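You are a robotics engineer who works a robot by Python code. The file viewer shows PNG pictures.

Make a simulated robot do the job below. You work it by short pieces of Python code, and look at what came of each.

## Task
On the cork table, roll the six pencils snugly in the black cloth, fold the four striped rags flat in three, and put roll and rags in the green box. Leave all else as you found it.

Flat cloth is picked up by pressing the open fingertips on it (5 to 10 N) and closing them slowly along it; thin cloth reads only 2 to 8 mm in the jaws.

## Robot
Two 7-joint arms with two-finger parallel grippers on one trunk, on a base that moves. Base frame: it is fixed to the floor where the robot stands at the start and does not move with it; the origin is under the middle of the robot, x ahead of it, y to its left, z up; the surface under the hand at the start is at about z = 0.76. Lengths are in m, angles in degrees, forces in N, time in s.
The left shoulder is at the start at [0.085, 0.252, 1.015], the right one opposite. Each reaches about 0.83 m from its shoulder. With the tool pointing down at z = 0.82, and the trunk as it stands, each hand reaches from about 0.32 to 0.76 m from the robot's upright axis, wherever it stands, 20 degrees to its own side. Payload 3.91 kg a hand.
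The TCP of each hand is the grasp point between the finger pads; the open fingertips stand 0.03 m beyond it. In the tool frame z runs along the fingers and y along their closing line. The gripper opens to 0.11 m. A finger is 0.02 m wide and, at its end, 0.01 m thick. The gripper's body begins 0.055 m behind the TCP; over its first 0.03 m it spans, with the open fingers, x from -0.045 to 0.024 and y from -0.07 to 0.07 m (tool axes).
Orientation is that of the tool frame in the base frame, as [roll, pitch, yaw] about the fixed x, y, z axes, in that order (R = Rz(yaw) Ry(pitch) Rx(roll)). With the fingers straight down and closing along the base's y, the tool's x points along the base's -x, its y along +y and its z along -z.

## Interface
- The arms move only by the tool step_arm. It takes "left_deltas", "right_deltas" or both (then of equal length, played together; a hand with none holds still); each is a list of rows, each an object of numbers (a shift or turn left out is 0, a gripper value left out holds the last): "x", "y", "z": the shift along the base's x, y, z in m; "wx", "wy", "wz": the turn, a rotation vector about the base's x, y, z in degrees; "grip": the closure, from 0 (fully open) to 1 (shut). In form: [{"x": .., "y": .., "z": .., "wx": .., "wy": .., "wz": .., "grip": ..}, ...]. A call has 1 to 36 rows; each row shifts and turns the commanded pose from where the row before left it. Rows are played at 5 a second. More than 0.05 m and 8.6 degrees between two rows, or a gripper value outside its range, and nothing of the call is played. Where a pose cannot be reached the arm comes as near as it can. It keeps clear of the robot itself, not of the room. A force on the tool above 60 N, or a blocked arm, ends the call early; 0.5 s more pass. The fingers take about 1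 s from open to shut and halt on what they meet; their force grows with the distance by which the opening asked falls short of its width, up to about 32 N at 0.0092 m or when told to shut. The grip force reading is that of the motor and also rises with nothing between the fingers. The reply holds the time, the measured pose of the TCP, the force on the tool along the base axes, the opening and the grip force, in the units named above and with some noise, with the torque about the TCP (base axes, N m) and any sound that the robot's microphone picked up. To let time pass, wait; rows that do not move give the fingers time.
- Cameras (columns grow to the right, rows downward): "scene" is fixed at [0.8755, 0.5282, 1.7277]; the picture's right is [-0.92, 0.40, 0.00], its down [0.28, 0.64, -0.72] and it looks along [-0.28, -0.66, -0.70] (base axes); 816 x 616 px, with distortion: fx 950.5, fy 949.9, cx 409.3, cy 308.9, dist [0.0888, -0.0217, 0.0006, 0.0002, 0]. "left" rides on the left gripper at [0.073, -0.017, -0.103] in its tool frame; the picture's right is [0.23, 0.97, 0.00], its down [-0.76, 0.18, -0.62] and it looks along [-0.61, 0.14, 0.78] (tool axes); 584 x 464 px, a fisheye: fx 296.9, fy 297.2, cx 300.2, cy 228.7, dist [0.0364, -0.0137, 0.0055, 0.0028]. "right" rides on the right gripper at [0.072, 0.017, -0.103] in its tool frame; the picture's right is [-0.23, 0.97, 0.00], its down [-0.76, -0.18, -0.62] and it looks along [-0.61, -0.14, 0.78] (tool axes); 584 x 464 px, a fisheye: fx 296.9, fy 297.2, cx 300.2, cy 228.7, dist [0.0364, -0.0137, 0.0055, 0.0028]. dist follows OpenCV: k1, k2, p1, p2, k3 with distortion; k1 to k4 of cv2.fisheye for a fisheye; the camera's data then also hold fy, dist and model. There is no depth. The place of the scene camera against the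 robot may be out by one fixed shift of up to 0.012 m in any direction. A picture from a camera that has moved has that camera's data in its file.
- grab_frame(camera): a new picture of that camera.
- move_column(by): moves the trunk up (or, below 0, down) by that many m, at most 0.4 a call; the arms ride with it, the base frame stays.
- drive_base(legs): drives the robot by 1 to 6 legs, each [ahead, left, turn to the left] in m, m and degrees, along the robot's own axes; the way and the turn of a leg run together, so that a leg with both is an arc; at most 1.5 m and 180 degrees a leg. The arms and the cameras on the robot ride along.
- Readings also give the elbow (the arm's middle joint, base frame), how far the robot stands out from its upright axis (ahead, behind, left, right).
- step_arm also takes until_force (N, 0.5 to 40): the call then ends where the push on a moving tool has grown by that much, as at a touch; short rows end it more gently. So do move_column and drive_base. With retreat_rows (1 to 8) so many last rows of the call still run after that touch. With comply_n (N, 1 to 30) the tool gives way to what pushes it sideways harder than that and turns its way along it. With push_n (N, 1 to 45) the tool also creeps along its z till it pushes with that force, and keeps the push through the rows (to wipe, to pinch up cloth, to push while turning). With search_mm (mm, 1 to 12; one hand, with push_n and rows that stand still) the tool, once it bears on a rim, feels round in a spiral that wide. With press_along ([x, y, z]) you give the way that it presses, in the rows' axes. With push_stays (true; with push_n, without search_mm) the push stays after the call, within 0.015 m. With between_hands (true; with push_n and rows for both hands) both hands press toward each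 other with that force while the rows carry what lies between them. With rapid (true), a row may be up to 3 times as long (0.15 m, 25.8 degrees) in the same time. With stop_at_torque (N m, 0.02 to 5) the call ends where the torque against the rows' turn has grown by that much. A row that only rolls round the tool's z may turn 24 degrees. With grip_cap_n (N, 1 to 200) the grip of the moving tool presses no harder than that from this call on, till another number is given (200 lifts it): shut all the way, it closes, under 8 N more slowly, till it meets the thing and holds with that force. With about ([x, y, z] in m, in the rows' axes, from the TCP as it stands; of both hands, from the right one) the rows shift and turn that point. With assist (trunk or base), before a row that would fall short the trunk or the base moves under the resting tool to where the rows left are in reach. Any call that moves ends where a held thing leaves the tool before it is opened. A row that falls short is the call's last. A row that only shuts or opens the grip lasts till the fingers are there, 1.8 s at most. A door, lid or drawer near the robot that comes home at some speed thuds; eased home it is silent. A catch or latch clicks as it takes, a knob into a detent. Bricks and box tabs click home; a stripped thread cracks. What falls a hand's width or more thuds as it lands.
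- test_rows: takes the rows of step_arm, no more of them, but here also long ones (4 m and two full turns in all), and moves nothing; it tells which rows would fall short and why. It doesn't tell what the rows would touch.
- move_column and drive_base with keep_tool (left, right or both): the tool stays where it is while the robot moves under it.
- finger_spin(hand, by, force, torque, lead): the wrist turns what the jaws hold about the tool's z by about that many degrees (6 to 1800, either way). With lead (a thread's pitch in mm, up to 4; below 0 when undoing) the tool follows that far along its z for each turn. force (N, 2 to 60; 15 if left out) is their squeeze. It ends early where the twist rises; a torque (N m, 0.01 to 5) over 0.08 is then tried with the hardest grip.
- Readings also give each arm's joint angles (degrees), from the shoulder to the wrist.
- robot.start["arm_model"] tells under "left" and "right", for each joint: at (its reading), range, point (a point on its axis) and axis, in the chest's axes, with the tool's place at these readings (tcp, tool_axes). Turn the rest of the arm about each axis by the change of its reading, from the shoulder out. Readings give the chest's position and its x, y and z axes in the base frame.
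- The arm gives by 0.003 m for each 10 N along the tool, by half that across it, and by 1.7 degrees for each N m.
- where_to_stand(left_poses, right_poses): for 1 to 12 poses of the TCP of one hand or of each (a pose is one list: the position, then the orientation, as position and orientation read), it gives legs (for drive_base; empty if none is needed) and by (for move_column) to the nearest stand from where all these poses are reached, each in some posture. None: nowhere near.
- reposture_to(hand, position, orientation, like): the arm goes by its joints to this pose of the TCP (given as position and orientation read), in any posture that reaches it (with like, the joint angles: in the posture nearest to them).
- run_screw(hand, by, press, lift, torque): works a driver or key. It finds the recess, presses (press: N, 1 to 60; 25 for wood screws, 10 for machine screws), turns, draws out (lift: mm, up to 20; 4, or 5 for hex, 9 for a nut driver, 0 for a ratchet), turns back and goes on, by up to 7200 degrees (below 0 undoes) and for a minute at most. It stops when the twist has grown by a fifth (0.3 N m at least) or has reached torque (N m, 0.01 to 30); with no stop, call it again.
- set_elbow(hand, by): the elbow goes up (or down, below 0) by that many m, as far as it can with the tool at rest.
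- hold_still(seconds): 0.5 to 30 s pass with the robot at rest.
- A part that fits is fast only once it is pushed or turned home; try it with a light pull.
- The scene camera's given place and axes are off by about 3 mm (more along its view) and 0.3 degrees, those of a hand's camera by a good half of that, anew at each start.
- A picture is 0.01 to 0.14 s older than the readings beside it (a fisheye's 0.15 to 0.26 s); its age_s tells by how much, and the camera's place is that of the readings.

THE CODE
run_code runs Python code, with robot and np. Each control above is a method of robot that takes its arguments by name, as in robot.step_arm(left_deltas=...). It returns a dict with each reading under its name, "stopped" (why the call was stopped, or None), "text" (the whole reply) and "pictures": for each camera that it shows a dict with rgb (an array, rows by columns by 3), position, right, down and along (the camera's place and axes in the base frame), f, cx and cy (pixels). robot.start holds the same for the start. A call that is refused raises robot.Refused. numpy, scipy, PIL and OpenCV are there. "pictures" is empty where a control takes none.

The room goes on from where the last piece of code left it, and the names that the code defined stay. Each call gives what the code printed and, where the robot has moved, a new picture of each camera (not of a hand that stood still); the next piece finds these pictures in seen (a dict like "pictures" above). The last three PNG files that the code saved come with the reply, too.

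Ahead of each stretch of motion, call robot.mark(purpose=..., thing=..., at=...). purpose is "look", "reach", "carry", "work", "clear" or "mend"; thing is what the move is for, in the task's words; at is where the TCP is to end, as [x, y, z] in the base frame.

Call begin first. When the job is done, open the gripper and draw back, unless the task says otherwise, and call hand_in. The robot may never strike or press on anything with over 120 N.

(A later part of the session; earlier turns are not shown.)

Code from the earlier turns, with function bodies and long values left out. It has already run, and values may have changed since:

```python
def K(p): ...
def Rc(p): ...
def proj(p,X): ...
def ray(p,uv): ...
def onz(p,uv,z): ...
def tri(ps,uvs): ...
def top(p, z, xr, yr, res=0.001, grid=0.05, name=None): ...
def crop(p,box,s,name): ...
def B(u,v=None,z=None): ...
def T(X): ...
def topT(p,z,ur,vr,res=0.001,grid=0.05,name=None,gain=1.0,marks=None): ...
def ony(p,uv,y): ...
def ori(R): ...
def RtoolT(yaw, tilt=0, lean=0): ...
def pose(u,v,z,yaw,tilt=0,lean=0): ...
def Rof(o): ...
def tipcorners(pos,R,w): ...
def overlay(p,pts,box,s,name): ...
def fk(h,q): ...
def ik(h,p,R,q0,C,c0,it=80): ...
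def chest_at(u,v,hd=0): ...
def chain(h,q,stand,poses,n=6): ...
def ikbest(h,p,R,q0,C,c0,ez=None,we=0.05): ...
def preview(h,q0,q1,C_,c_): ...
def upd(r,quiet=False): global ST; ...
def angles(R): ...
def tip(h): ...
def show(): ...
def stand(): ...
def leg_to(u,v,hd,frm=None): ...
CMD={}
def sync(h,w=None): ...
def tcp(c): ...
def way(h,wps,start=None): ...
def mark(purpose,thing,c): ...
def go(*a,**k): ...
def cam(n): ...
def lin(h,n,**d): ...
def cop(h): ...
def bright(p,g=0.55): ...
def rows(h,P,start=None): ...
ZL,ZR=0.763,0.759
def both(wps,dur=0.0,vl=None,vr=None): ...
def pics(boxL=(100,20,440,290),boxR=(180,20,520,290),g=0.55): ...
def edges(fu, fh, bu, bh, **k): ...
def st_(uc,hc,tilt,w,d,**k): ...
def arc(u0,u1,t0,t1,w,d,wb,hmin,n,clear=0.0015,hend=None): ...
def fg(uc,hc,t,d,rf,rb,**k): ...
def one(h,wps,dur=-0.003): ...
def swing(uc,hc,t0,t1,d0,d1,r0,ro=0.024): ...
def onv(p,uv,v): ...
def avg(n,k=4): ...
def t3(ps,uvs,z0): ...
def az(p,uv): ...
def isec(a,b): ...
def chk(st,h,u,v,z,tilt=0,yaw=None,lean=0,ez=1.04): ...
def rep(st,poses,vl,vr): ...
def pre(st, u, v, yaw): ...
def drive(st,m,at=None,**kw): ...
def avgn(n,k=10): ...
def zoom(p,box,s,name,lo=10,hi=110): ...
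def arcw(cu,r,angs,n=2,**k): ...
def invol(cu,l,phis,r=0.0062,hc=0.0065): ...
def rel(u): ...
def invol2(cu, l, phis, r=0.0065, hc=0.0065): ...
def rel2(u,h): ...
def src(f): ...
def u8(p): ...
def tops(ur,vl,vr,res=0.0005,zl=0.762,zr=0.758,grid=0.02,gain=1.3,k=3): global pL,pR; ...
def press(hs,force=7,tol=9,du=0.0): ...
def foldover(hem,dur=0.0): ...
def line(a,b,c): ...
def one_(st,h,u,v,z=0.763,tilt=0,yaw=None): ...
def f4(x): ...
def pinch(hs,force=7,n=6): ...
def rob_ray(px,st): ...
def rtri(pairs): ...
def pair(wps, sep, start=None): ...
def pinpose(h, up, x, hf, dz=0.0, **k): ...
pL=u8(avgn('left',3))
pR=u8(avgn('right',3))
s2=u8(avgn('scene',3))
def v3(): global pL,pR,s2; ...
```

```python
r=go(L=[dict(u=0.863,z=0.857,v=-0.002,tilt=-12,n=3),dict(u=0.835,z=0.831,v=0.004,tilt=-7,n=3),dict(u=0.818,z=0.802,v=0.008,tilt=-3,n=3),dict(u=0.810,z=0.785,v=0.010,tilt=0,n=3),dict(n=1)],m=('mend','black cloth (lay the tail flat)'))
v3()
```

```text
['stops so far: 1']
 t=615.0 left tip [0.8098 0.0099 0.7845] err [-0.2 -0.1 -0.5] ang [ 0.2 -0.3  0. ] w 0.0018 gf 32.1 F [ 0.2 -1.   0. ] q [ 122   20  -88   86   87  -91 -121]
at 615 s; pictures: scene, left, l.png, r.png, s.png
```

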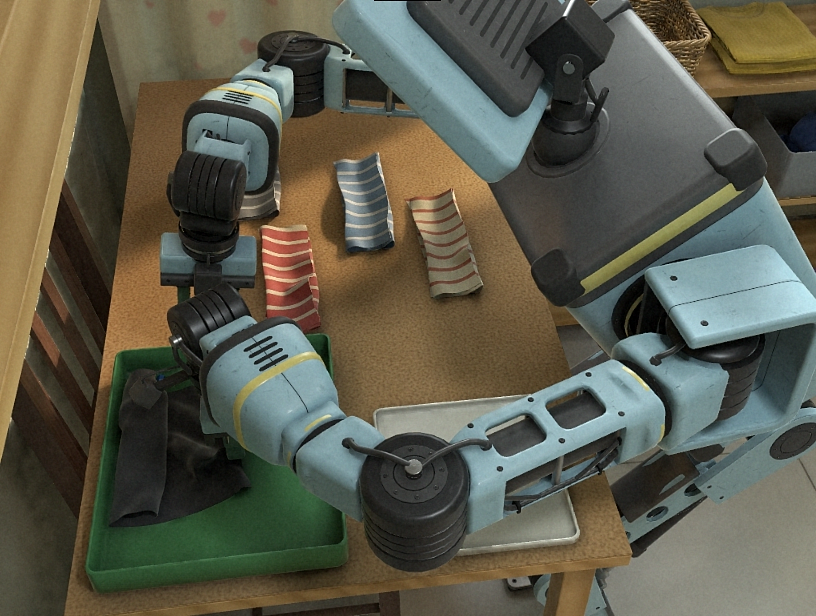

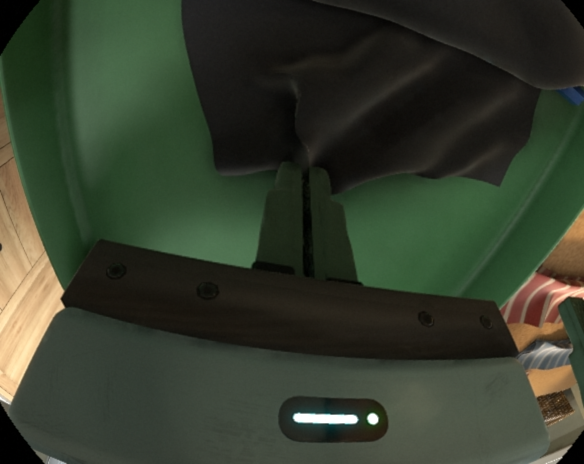

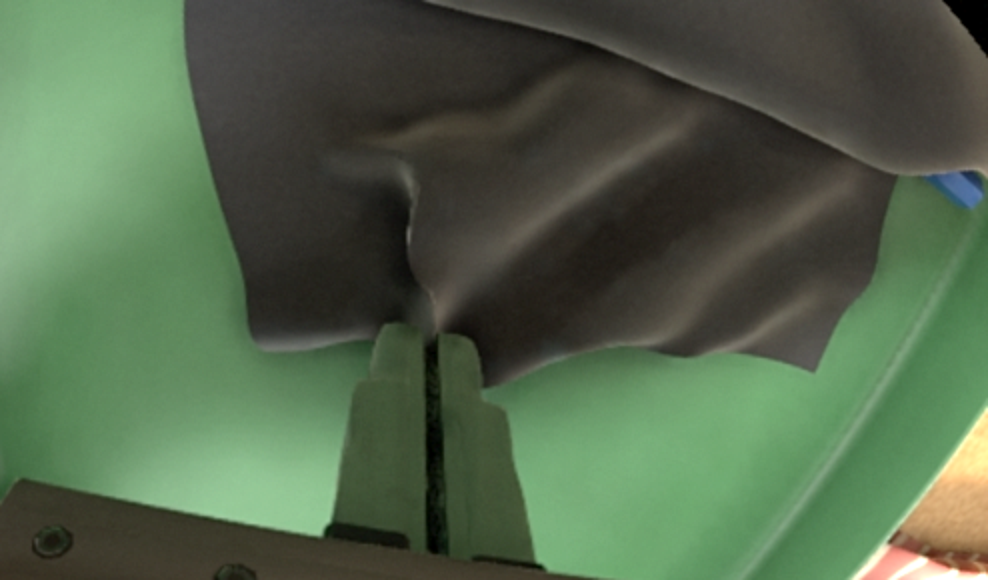

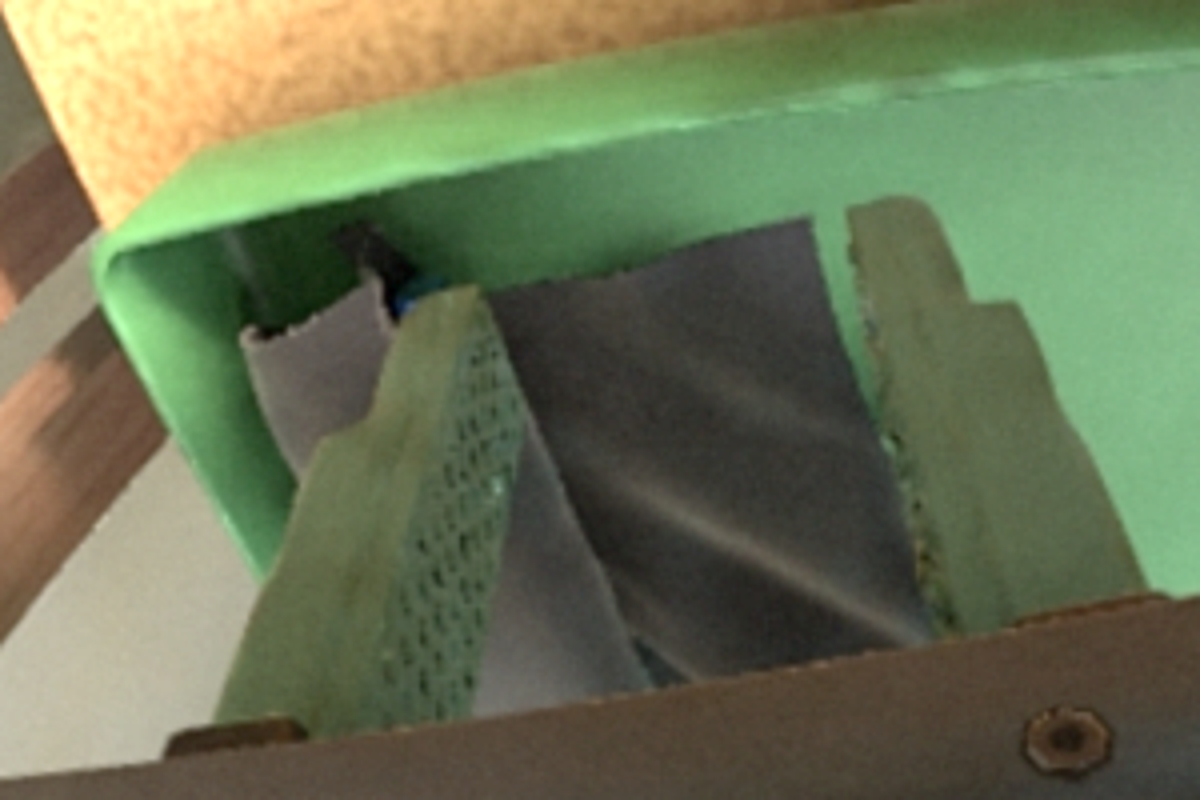

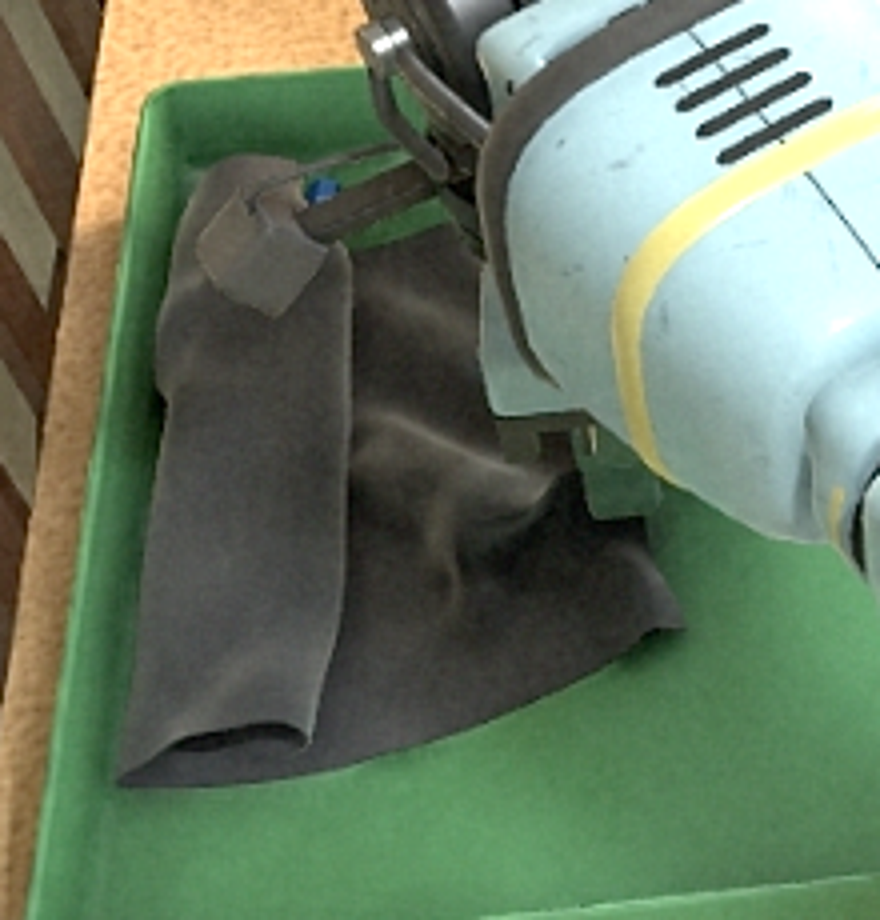

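```python
r=go(L=[dict(u=0.807,v=0.014,z=0.772,n=3),dict(z=0.7675,n=2),dict(w=0.014,n=2),dict(w=0.046,n=5),dict(n=2)],m=('mend','black cloth (spread the hem)'))
L=[dict(z=0.785,n=2),dict(u=0.815,v=0.030,z=0.805,yaw=45,n=6),dict(u=0.825,v=0.045,z=0.805,yaw=90,w=0.044,n=6),dict(n=1)]
R=[dict(n=6),dict(u=0.828,v=-0.078,z=0.801,tilt=0,n=8)]
r=go(L=L,R=R,m=('mend','black cloth (pinch the tail)'))
tops((0.77,0.98),(-0.04,0.14),(-0.17,0.01),0.0003,0.768,0.764,0.02,2.0)
s2=u8(avgn('scene',3)); zoom(s2,(80,330,300,560),4,'s.png',0,160)
```

```text
['stops so far: 1']
 t=618.6 left tip [0.8063 0.0137 0.7673] err [-0.7 -0.3 -0.2] ang [-0.1 -0.2 -0.1] w 0.0437 gf 0.1 F [-0.2 -0.9 -0.2] q [ 120   21  -88   87   86  -90 -121]
Traceback (most recent call last):
  File "code222", line 4, in <module>
    r=go(L=L,R=R,m=('mend','black cloth (pinch the tail)'))
  File "code16", line 6, in go
    with contextlib.redirect_stdout(b): r=_go(*a,**k)
                                          ~~~^^^^^^^^
  File "code14", line 38, in go
    r=robot.step_arm(**args,**kw); upd(r,quiet=True)
Refused: row 6 steps farther than a row can; nothing moved
at 619 s; pictures: scene, left
```

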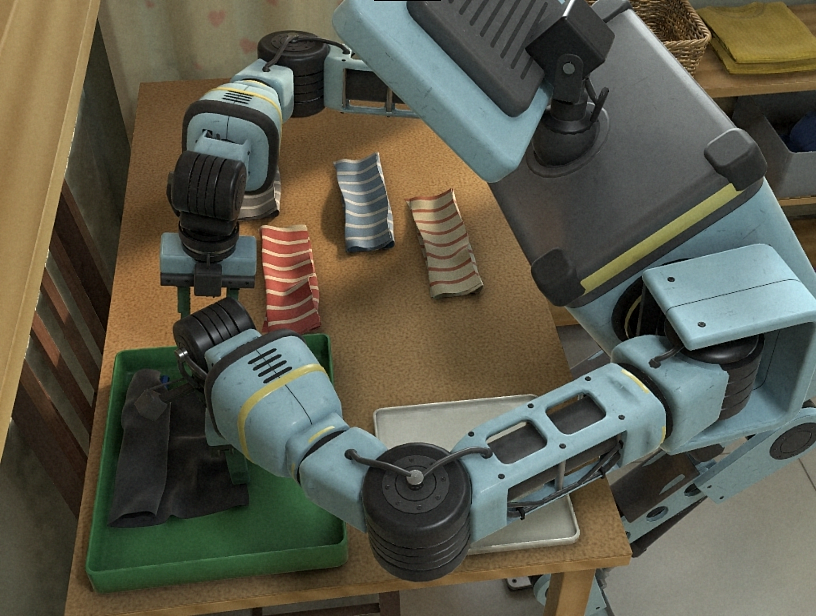

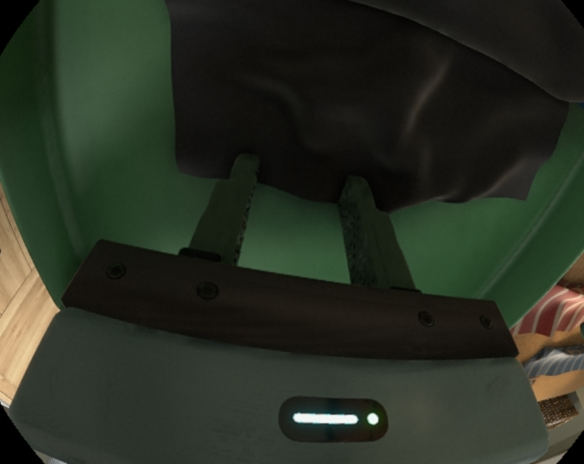

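```python
tops((0.77,0.98),(-0.15,0.14),(-0.17,-0.02),0.00035,0.768,0.764,0.02,2.0)
```

```text
at 619 s; pictures: top.png
```

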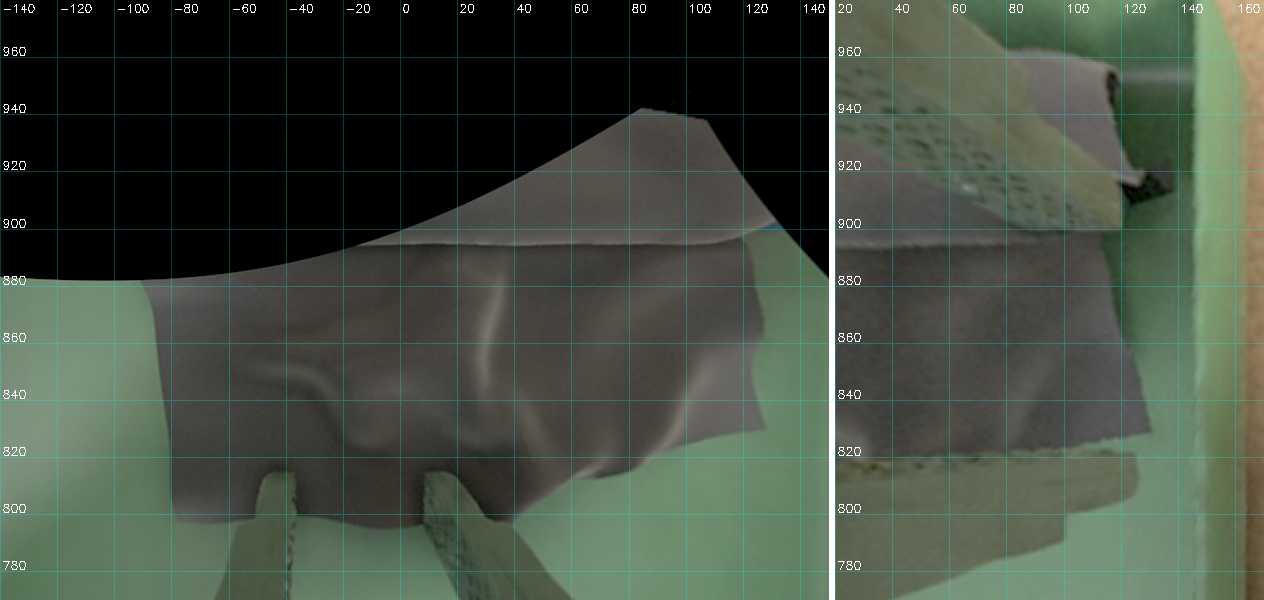

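```python
L=[dict(z=0.783,n=2),dict(u=0.815,v=0.028,z=0.800,yaw=45,n=8),dict(u=0.824,v=0.040,z=0.790,yaw=90,w=0.044,n=8),dict(z=0.773,n=3),dict(n=1)]
R=[dict(n=8),dict(u=0.842,v=-0.095,z=0.825,tilt=-3,n=6),dict(u=0.844,v=-0.082,z=0.790,tilt=0,n=4),dict(z=0.769,n=3),dict(n=1)]
go(L=L,R=R,test=True)
r=go(L=L,R=R,m=('mend','black cloth (pinch the tail)'))
tops((0.77,0.98),(-0.04,0.14),(-0.17,0.01),0.0003,0.768,0.764,0.02,2.0)
```

```text
every row is in reach
   ['stops so far: 1']
 t=623.2 left tip [0.8237 0.0404 0.7725] err [-0.3  0.4 -0.5] ang [89.8  0.2 -0.2] w 0.0437 gf 0.2 F [-0.  -0.6  0. ] q [121  23 -87  83  86 -91 -37]
 t=623.2 right tip [ 0.8437 -0.0818  0.7688] err [-0.3  0.2 -0.2] ang [-90.   -0.   -0.1] w 0.0439 gf 0.0 F [ 0.4  0.3 -0.1] q [121  10 -88  72  86 -90 -21]
at 623 s; pictures: scene, right, left, top.png
```

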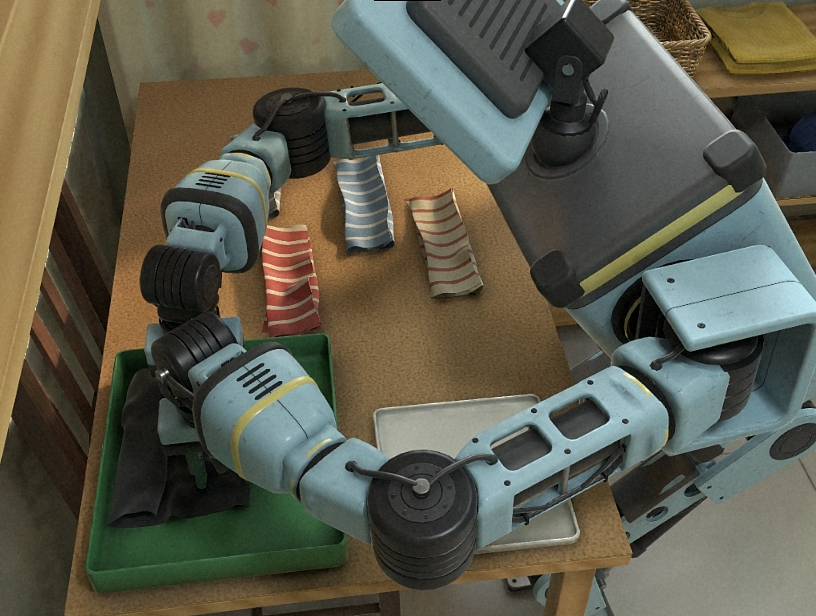

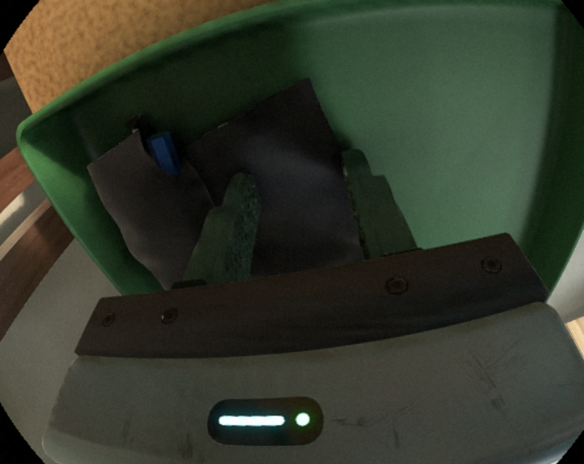

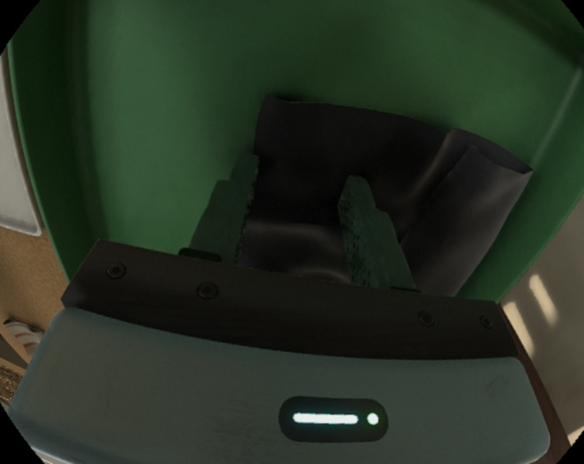

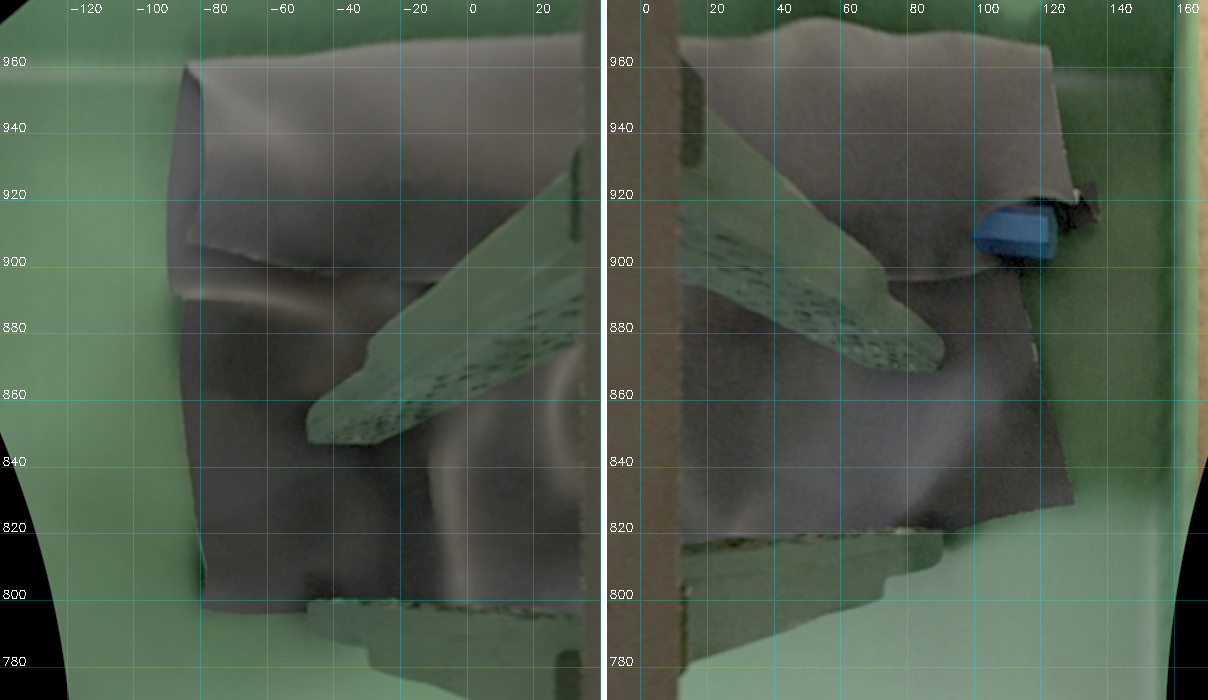

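```python
r=go(L=[dict(u=0.830,z=0.768,n=2)],R=[dict(u=0.851,z=0.764,n=2)],m=('mend','black cloth (pinch the tail)'),quiet=True)
press(('left','right'),6,tol=14)
r=pinch(('left','right'),6)
```

```text
['stops so far: 1']
   ['stops so far: 1']
cop {'left': array([16.3, -1. ]), 'right': array([-7.1, -1.8])} [5.2, 5.3]
   ['stops so far: 1']
cop {'left': array([-8.2,  0.5]), 'right': array([-14.6,   2.9])} [7.1, 4.6]
   ['stops so far: 1']
cop {'left': array([-10.4,   0.2]), 'right': array([13.5, -5.3])}
   ['stops so far: 1']
 t=640.3 left tip [0.8299 0.0397 0.767 ] err [0. 0. 0.] ang [89.7 -0.5 -0.1] w 0.0021 gf 32.6 F [-0.7 -0.4  6.2] q [120  22 -87  81  85 -90 -38]
 t=640.3 right tip [ 0.8508 -0.0815  0.7636] err [0. 0. 0.] ang [-90.  -0.   0.] w 0.0021 gf 32.2 F [1.2 0.2 6.7] q [120   9 -88  70  85 -90 -23]
at 640 s; pictures: scene, right, left
```

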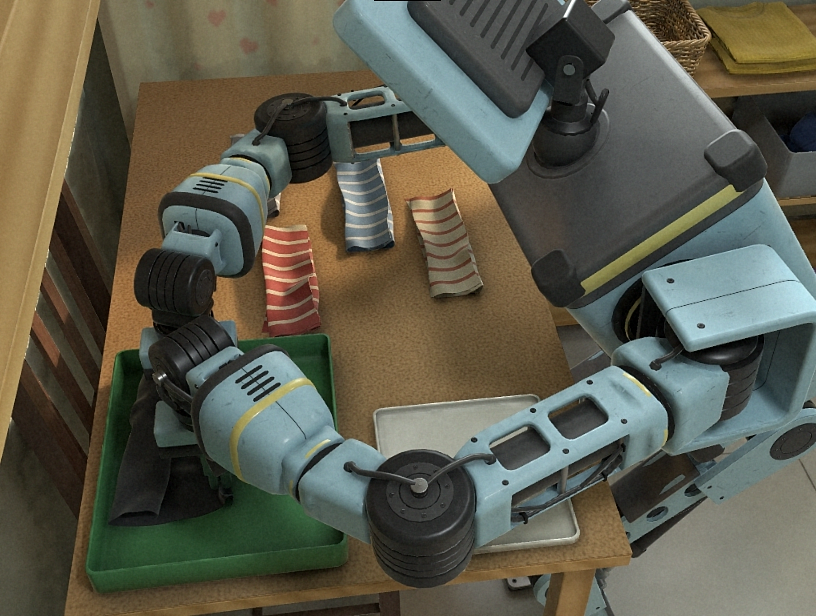

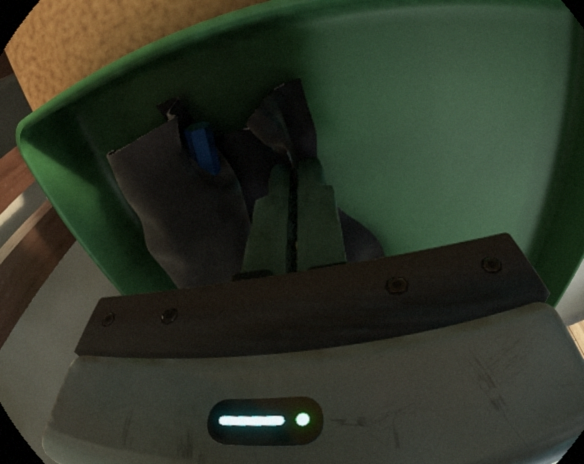

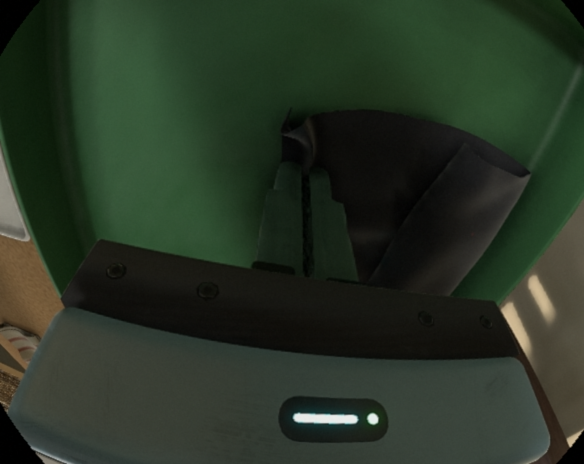

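```python
for h in CMD: CMD[h][6]=0.0
P=both([dict(u=0.858,h=0.045,tilt=-4,n=4),dict(u=0.885,h=0.085,tilt=-10,n=5),dict(u=0.893,h=0.125,tilt=-16,n=6),dict(n=2)],vl=0.044,vr=-0.085)
go(**P,test=True)
r=go(**P,m=('mend','black cloth (unroll)'))
def v3(bl=(200,60,500,290),br=(100,60,400,290)):
    global pL,pR,s2
    pL=u8(avgn('left',3)); zoom(pL,bl,3,'l.png',0,130)
    pR=u8(avgn('right',3)); zoom(pR,br,3,'r.png',0,130)
    s2=u8(avgn('scene',3)); zoom(s2,(80,330,360,570),4,'s.png',0,160)
v3()
```

```text
every row is in reach
   ['stops so far: 1']
 t=646.0 left tip [0.8931 0.0441 0.8841] err [ 0.1  0.1 -3.9] ang [ 89.8 -16.5   0. ] w 0.0021 gf 32.4 F [ 0.3 -1.1 -0.7] q [130  21 -83  79  80 -89 -40]
 t=646.0 right tip [ 0.8933 -0.0852  0.8804] err [ 0.3 -0.2 -3.6] ang [-89.8 -15.7   0.4] w 0.0021 gf 32.6 F [ 0.6 -0.  -0.2] q [131  11 -85  74  79 -92 -21]
at 647 s; pictures: scene, right, left, l.png, r.png, s.png
```

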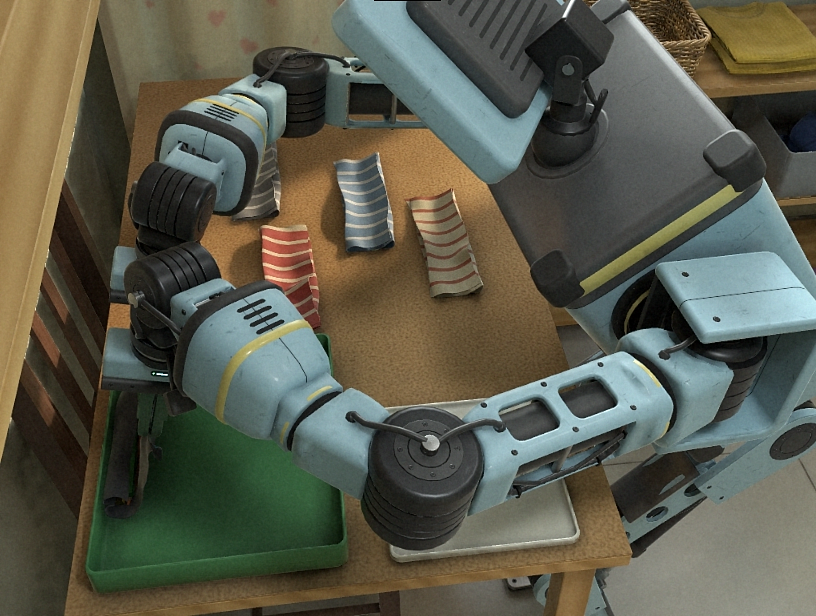

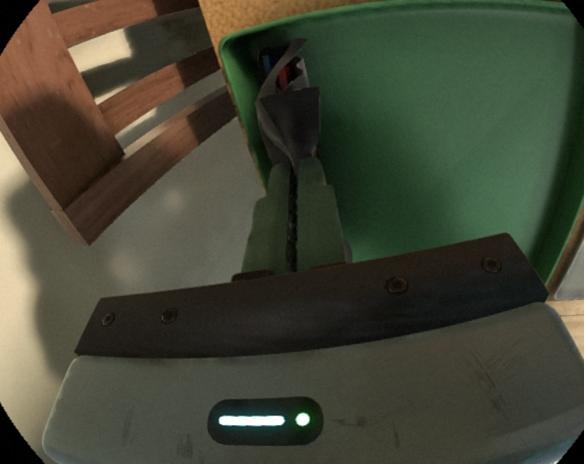

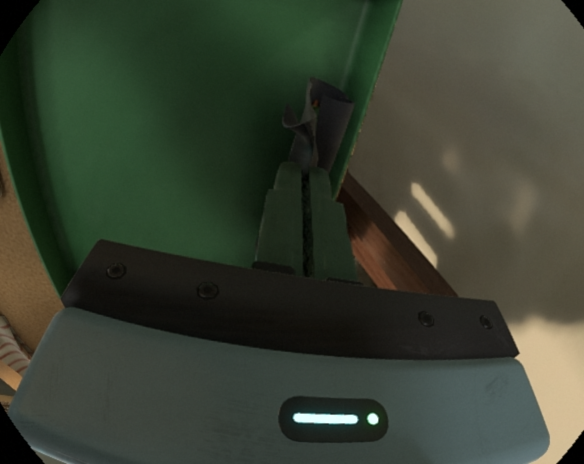

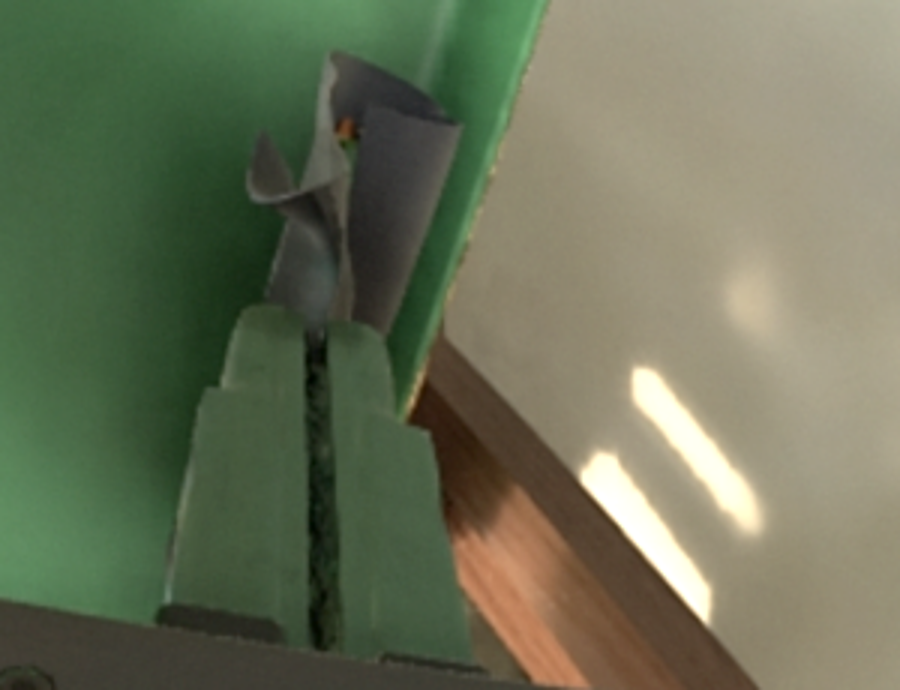

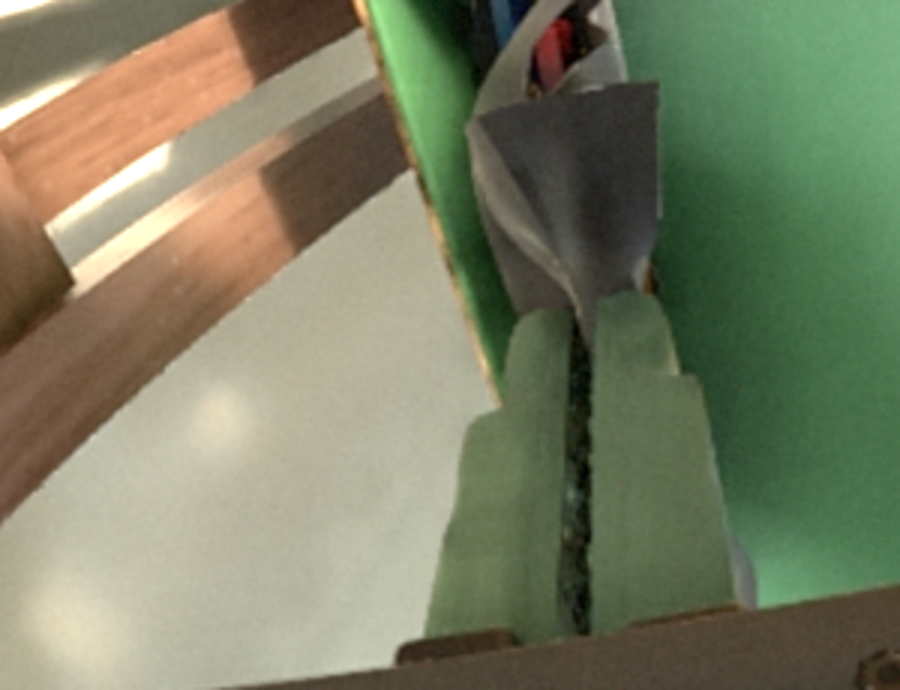

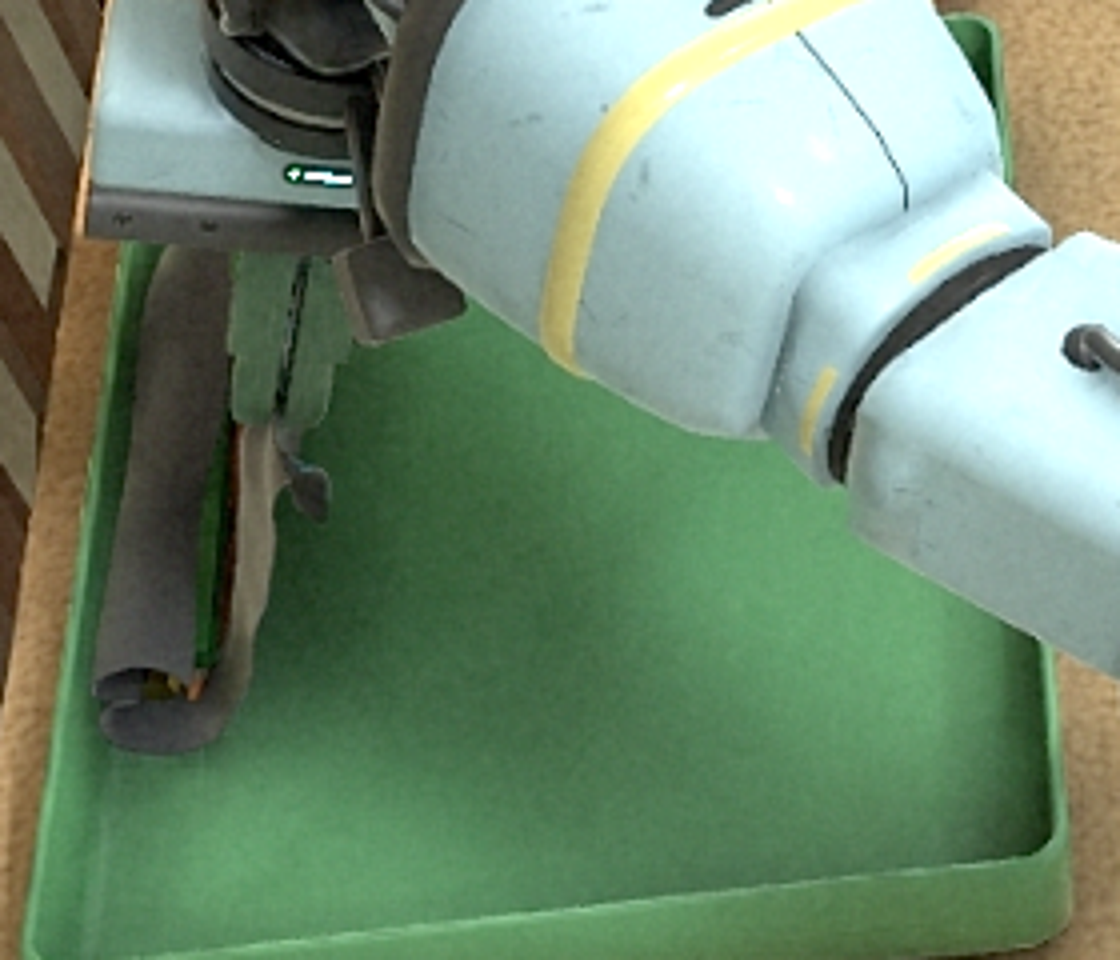

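```python
for h in CMD: sync(h,0.0)
uc=0.915; rad=0.1215
wps=[]
for th,tl in ((62,-13),(44,-9),(27,-4),(12,0)):
    wps.append(dict(u=uc-rad*np.cos(np.radians(th)),h=0.004+rad*np.sin(np.radians(th)),tilt=tl,n=3))
wps.append(dict(n=2))
P=both(wps)
r=go(**P,m=('mend','black cloth (lay it open)'))
tops((0.77,0.98),(-0.04,0.14),(-0.17,0.01),0.0003,0.774,0.770,0.02,2.0)
s2=u8(avgn('scene',3)); zoom(s2,(80,330,360,570),4,'s.png',0,160)
```

```text
['stops so far: 1']
 t=649.8 left tip [0.7956 0.0443 0.7924] err [-0.5  0.2  0.1] ang [89.9 -0.5 -0. ] w 0.0021 gf 31.9 F [ 0.2 -1.2 -0.5] q [122  26 -86  92  87 -92 -32]
 t=649.8 right tip [ 0.7963 -0.085   0.788 ] err [ 0.2  0.3 -0.3] ang [-89.9  -0.2   0.1] w 0.0021 gf 32.1 F [ 0.4  0.2 -0.1] q [121  14 -86  86  86 -92 -11]
at 651 s; pictures: scene, right, left, top.png, s.png
```

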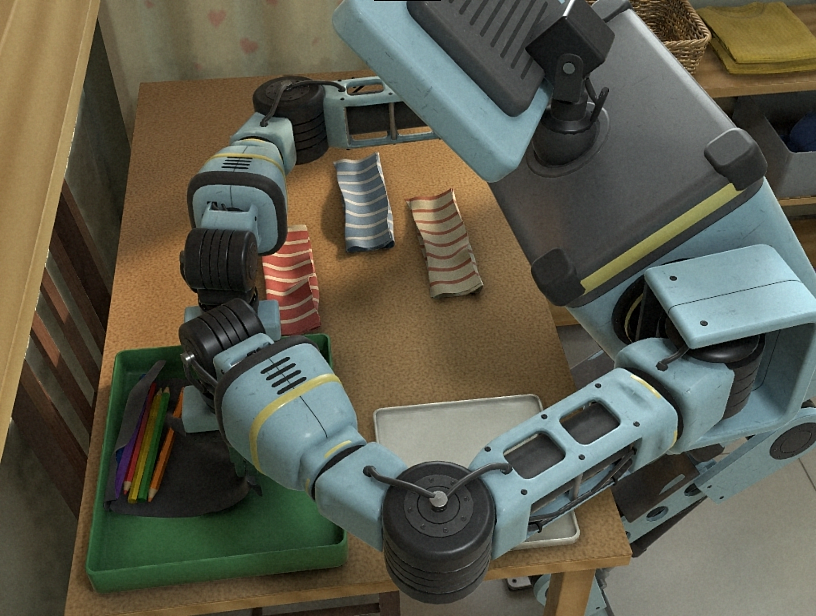

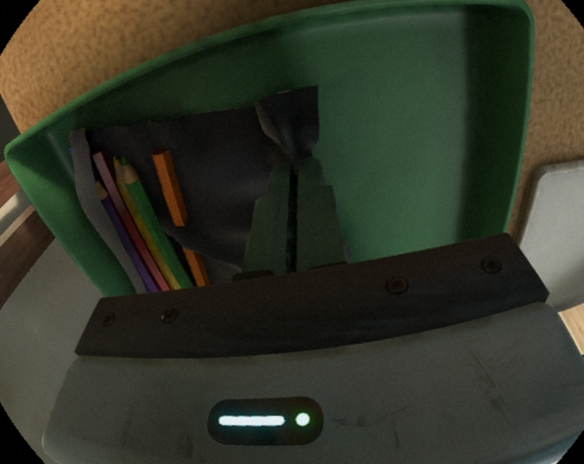

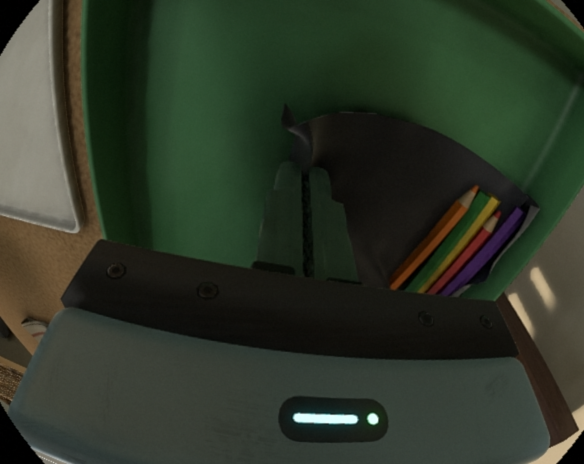

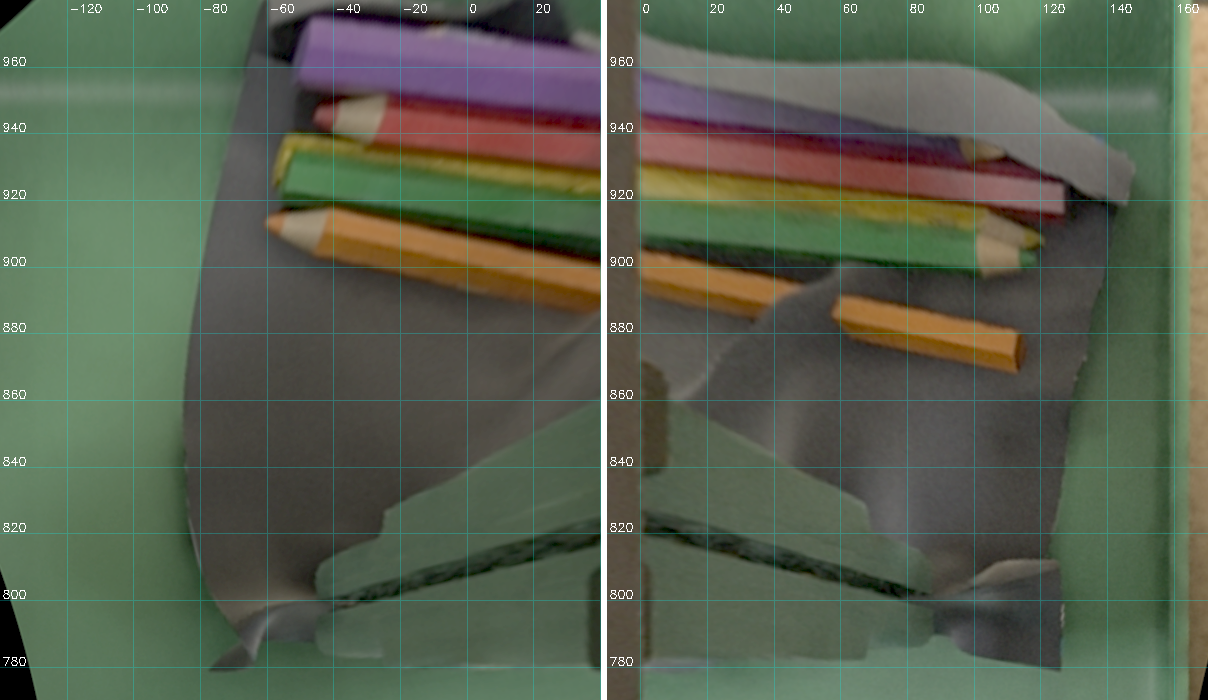

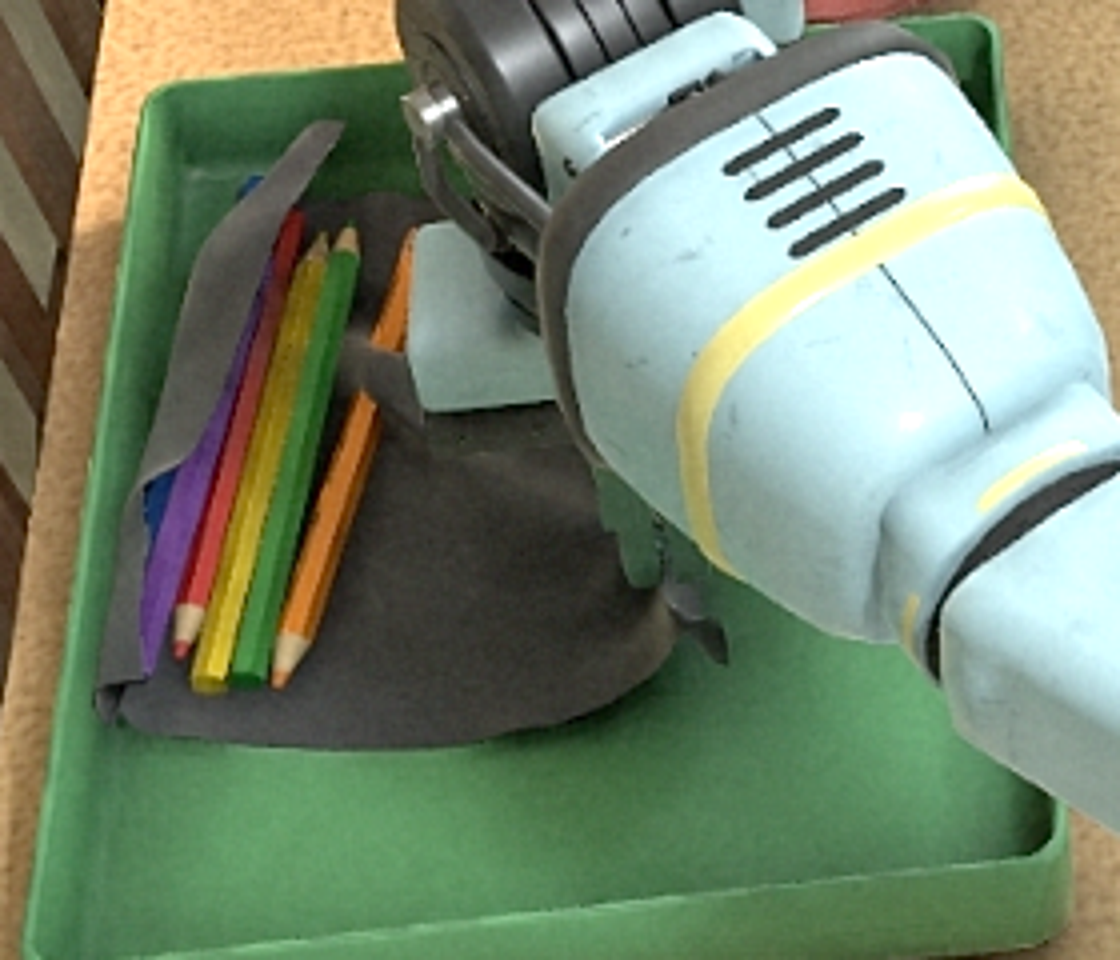

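```python
L=[dict(u=0.765,v=0.050,z=ZL+0.020,n=4),dict(u=0.731,v=0.058,z=ZL+0.016,n=5),dict(n=2)]
R=[dict(u=0.778,v=-0.079,z=ZR+0.022,n=4),dict(u=0.736,v=-0.071,z=ZR+0.016,n=5),dict(n=2)]
go(L=L,R=R,test=True)
r=go(L=L,R=R,m=('mend','black cloth (lay it open)'))
tops((0.69,0.98),(-0.02,0.14),(-0.16,0.0),0.00035,0.774,0.770,0.02,2.0)
s2=u8(avgn('scene',3)); zoom(s2,(80,330,360,570),4,'s.png',0,160)
```

```text
every row is in reach
   ['stops so far: 1']
 t=654.1 left tip [0.7305 0.0583 0.779 ] err [-0.5  0.3  0. ] ang [89.9 -0.5 -0. ] w 0.0021 gf 31.9 F [ 0.3 -1.3 -0.7] q [119  34 -86 109  85 -92 -23]
 t=654.1 right tip [ 0.7363 -0.0706  0.7746] err [ 0.3  0.4 -0.4] ang [-89.9  -0.3   0.1] w 0.0021 gf 32.6 F [ 0.4  0.3 -0.2] q [119  14 -87  97  84 -92   0]
at 654 s; pictures: scene, right, left, top.png, s.png
```

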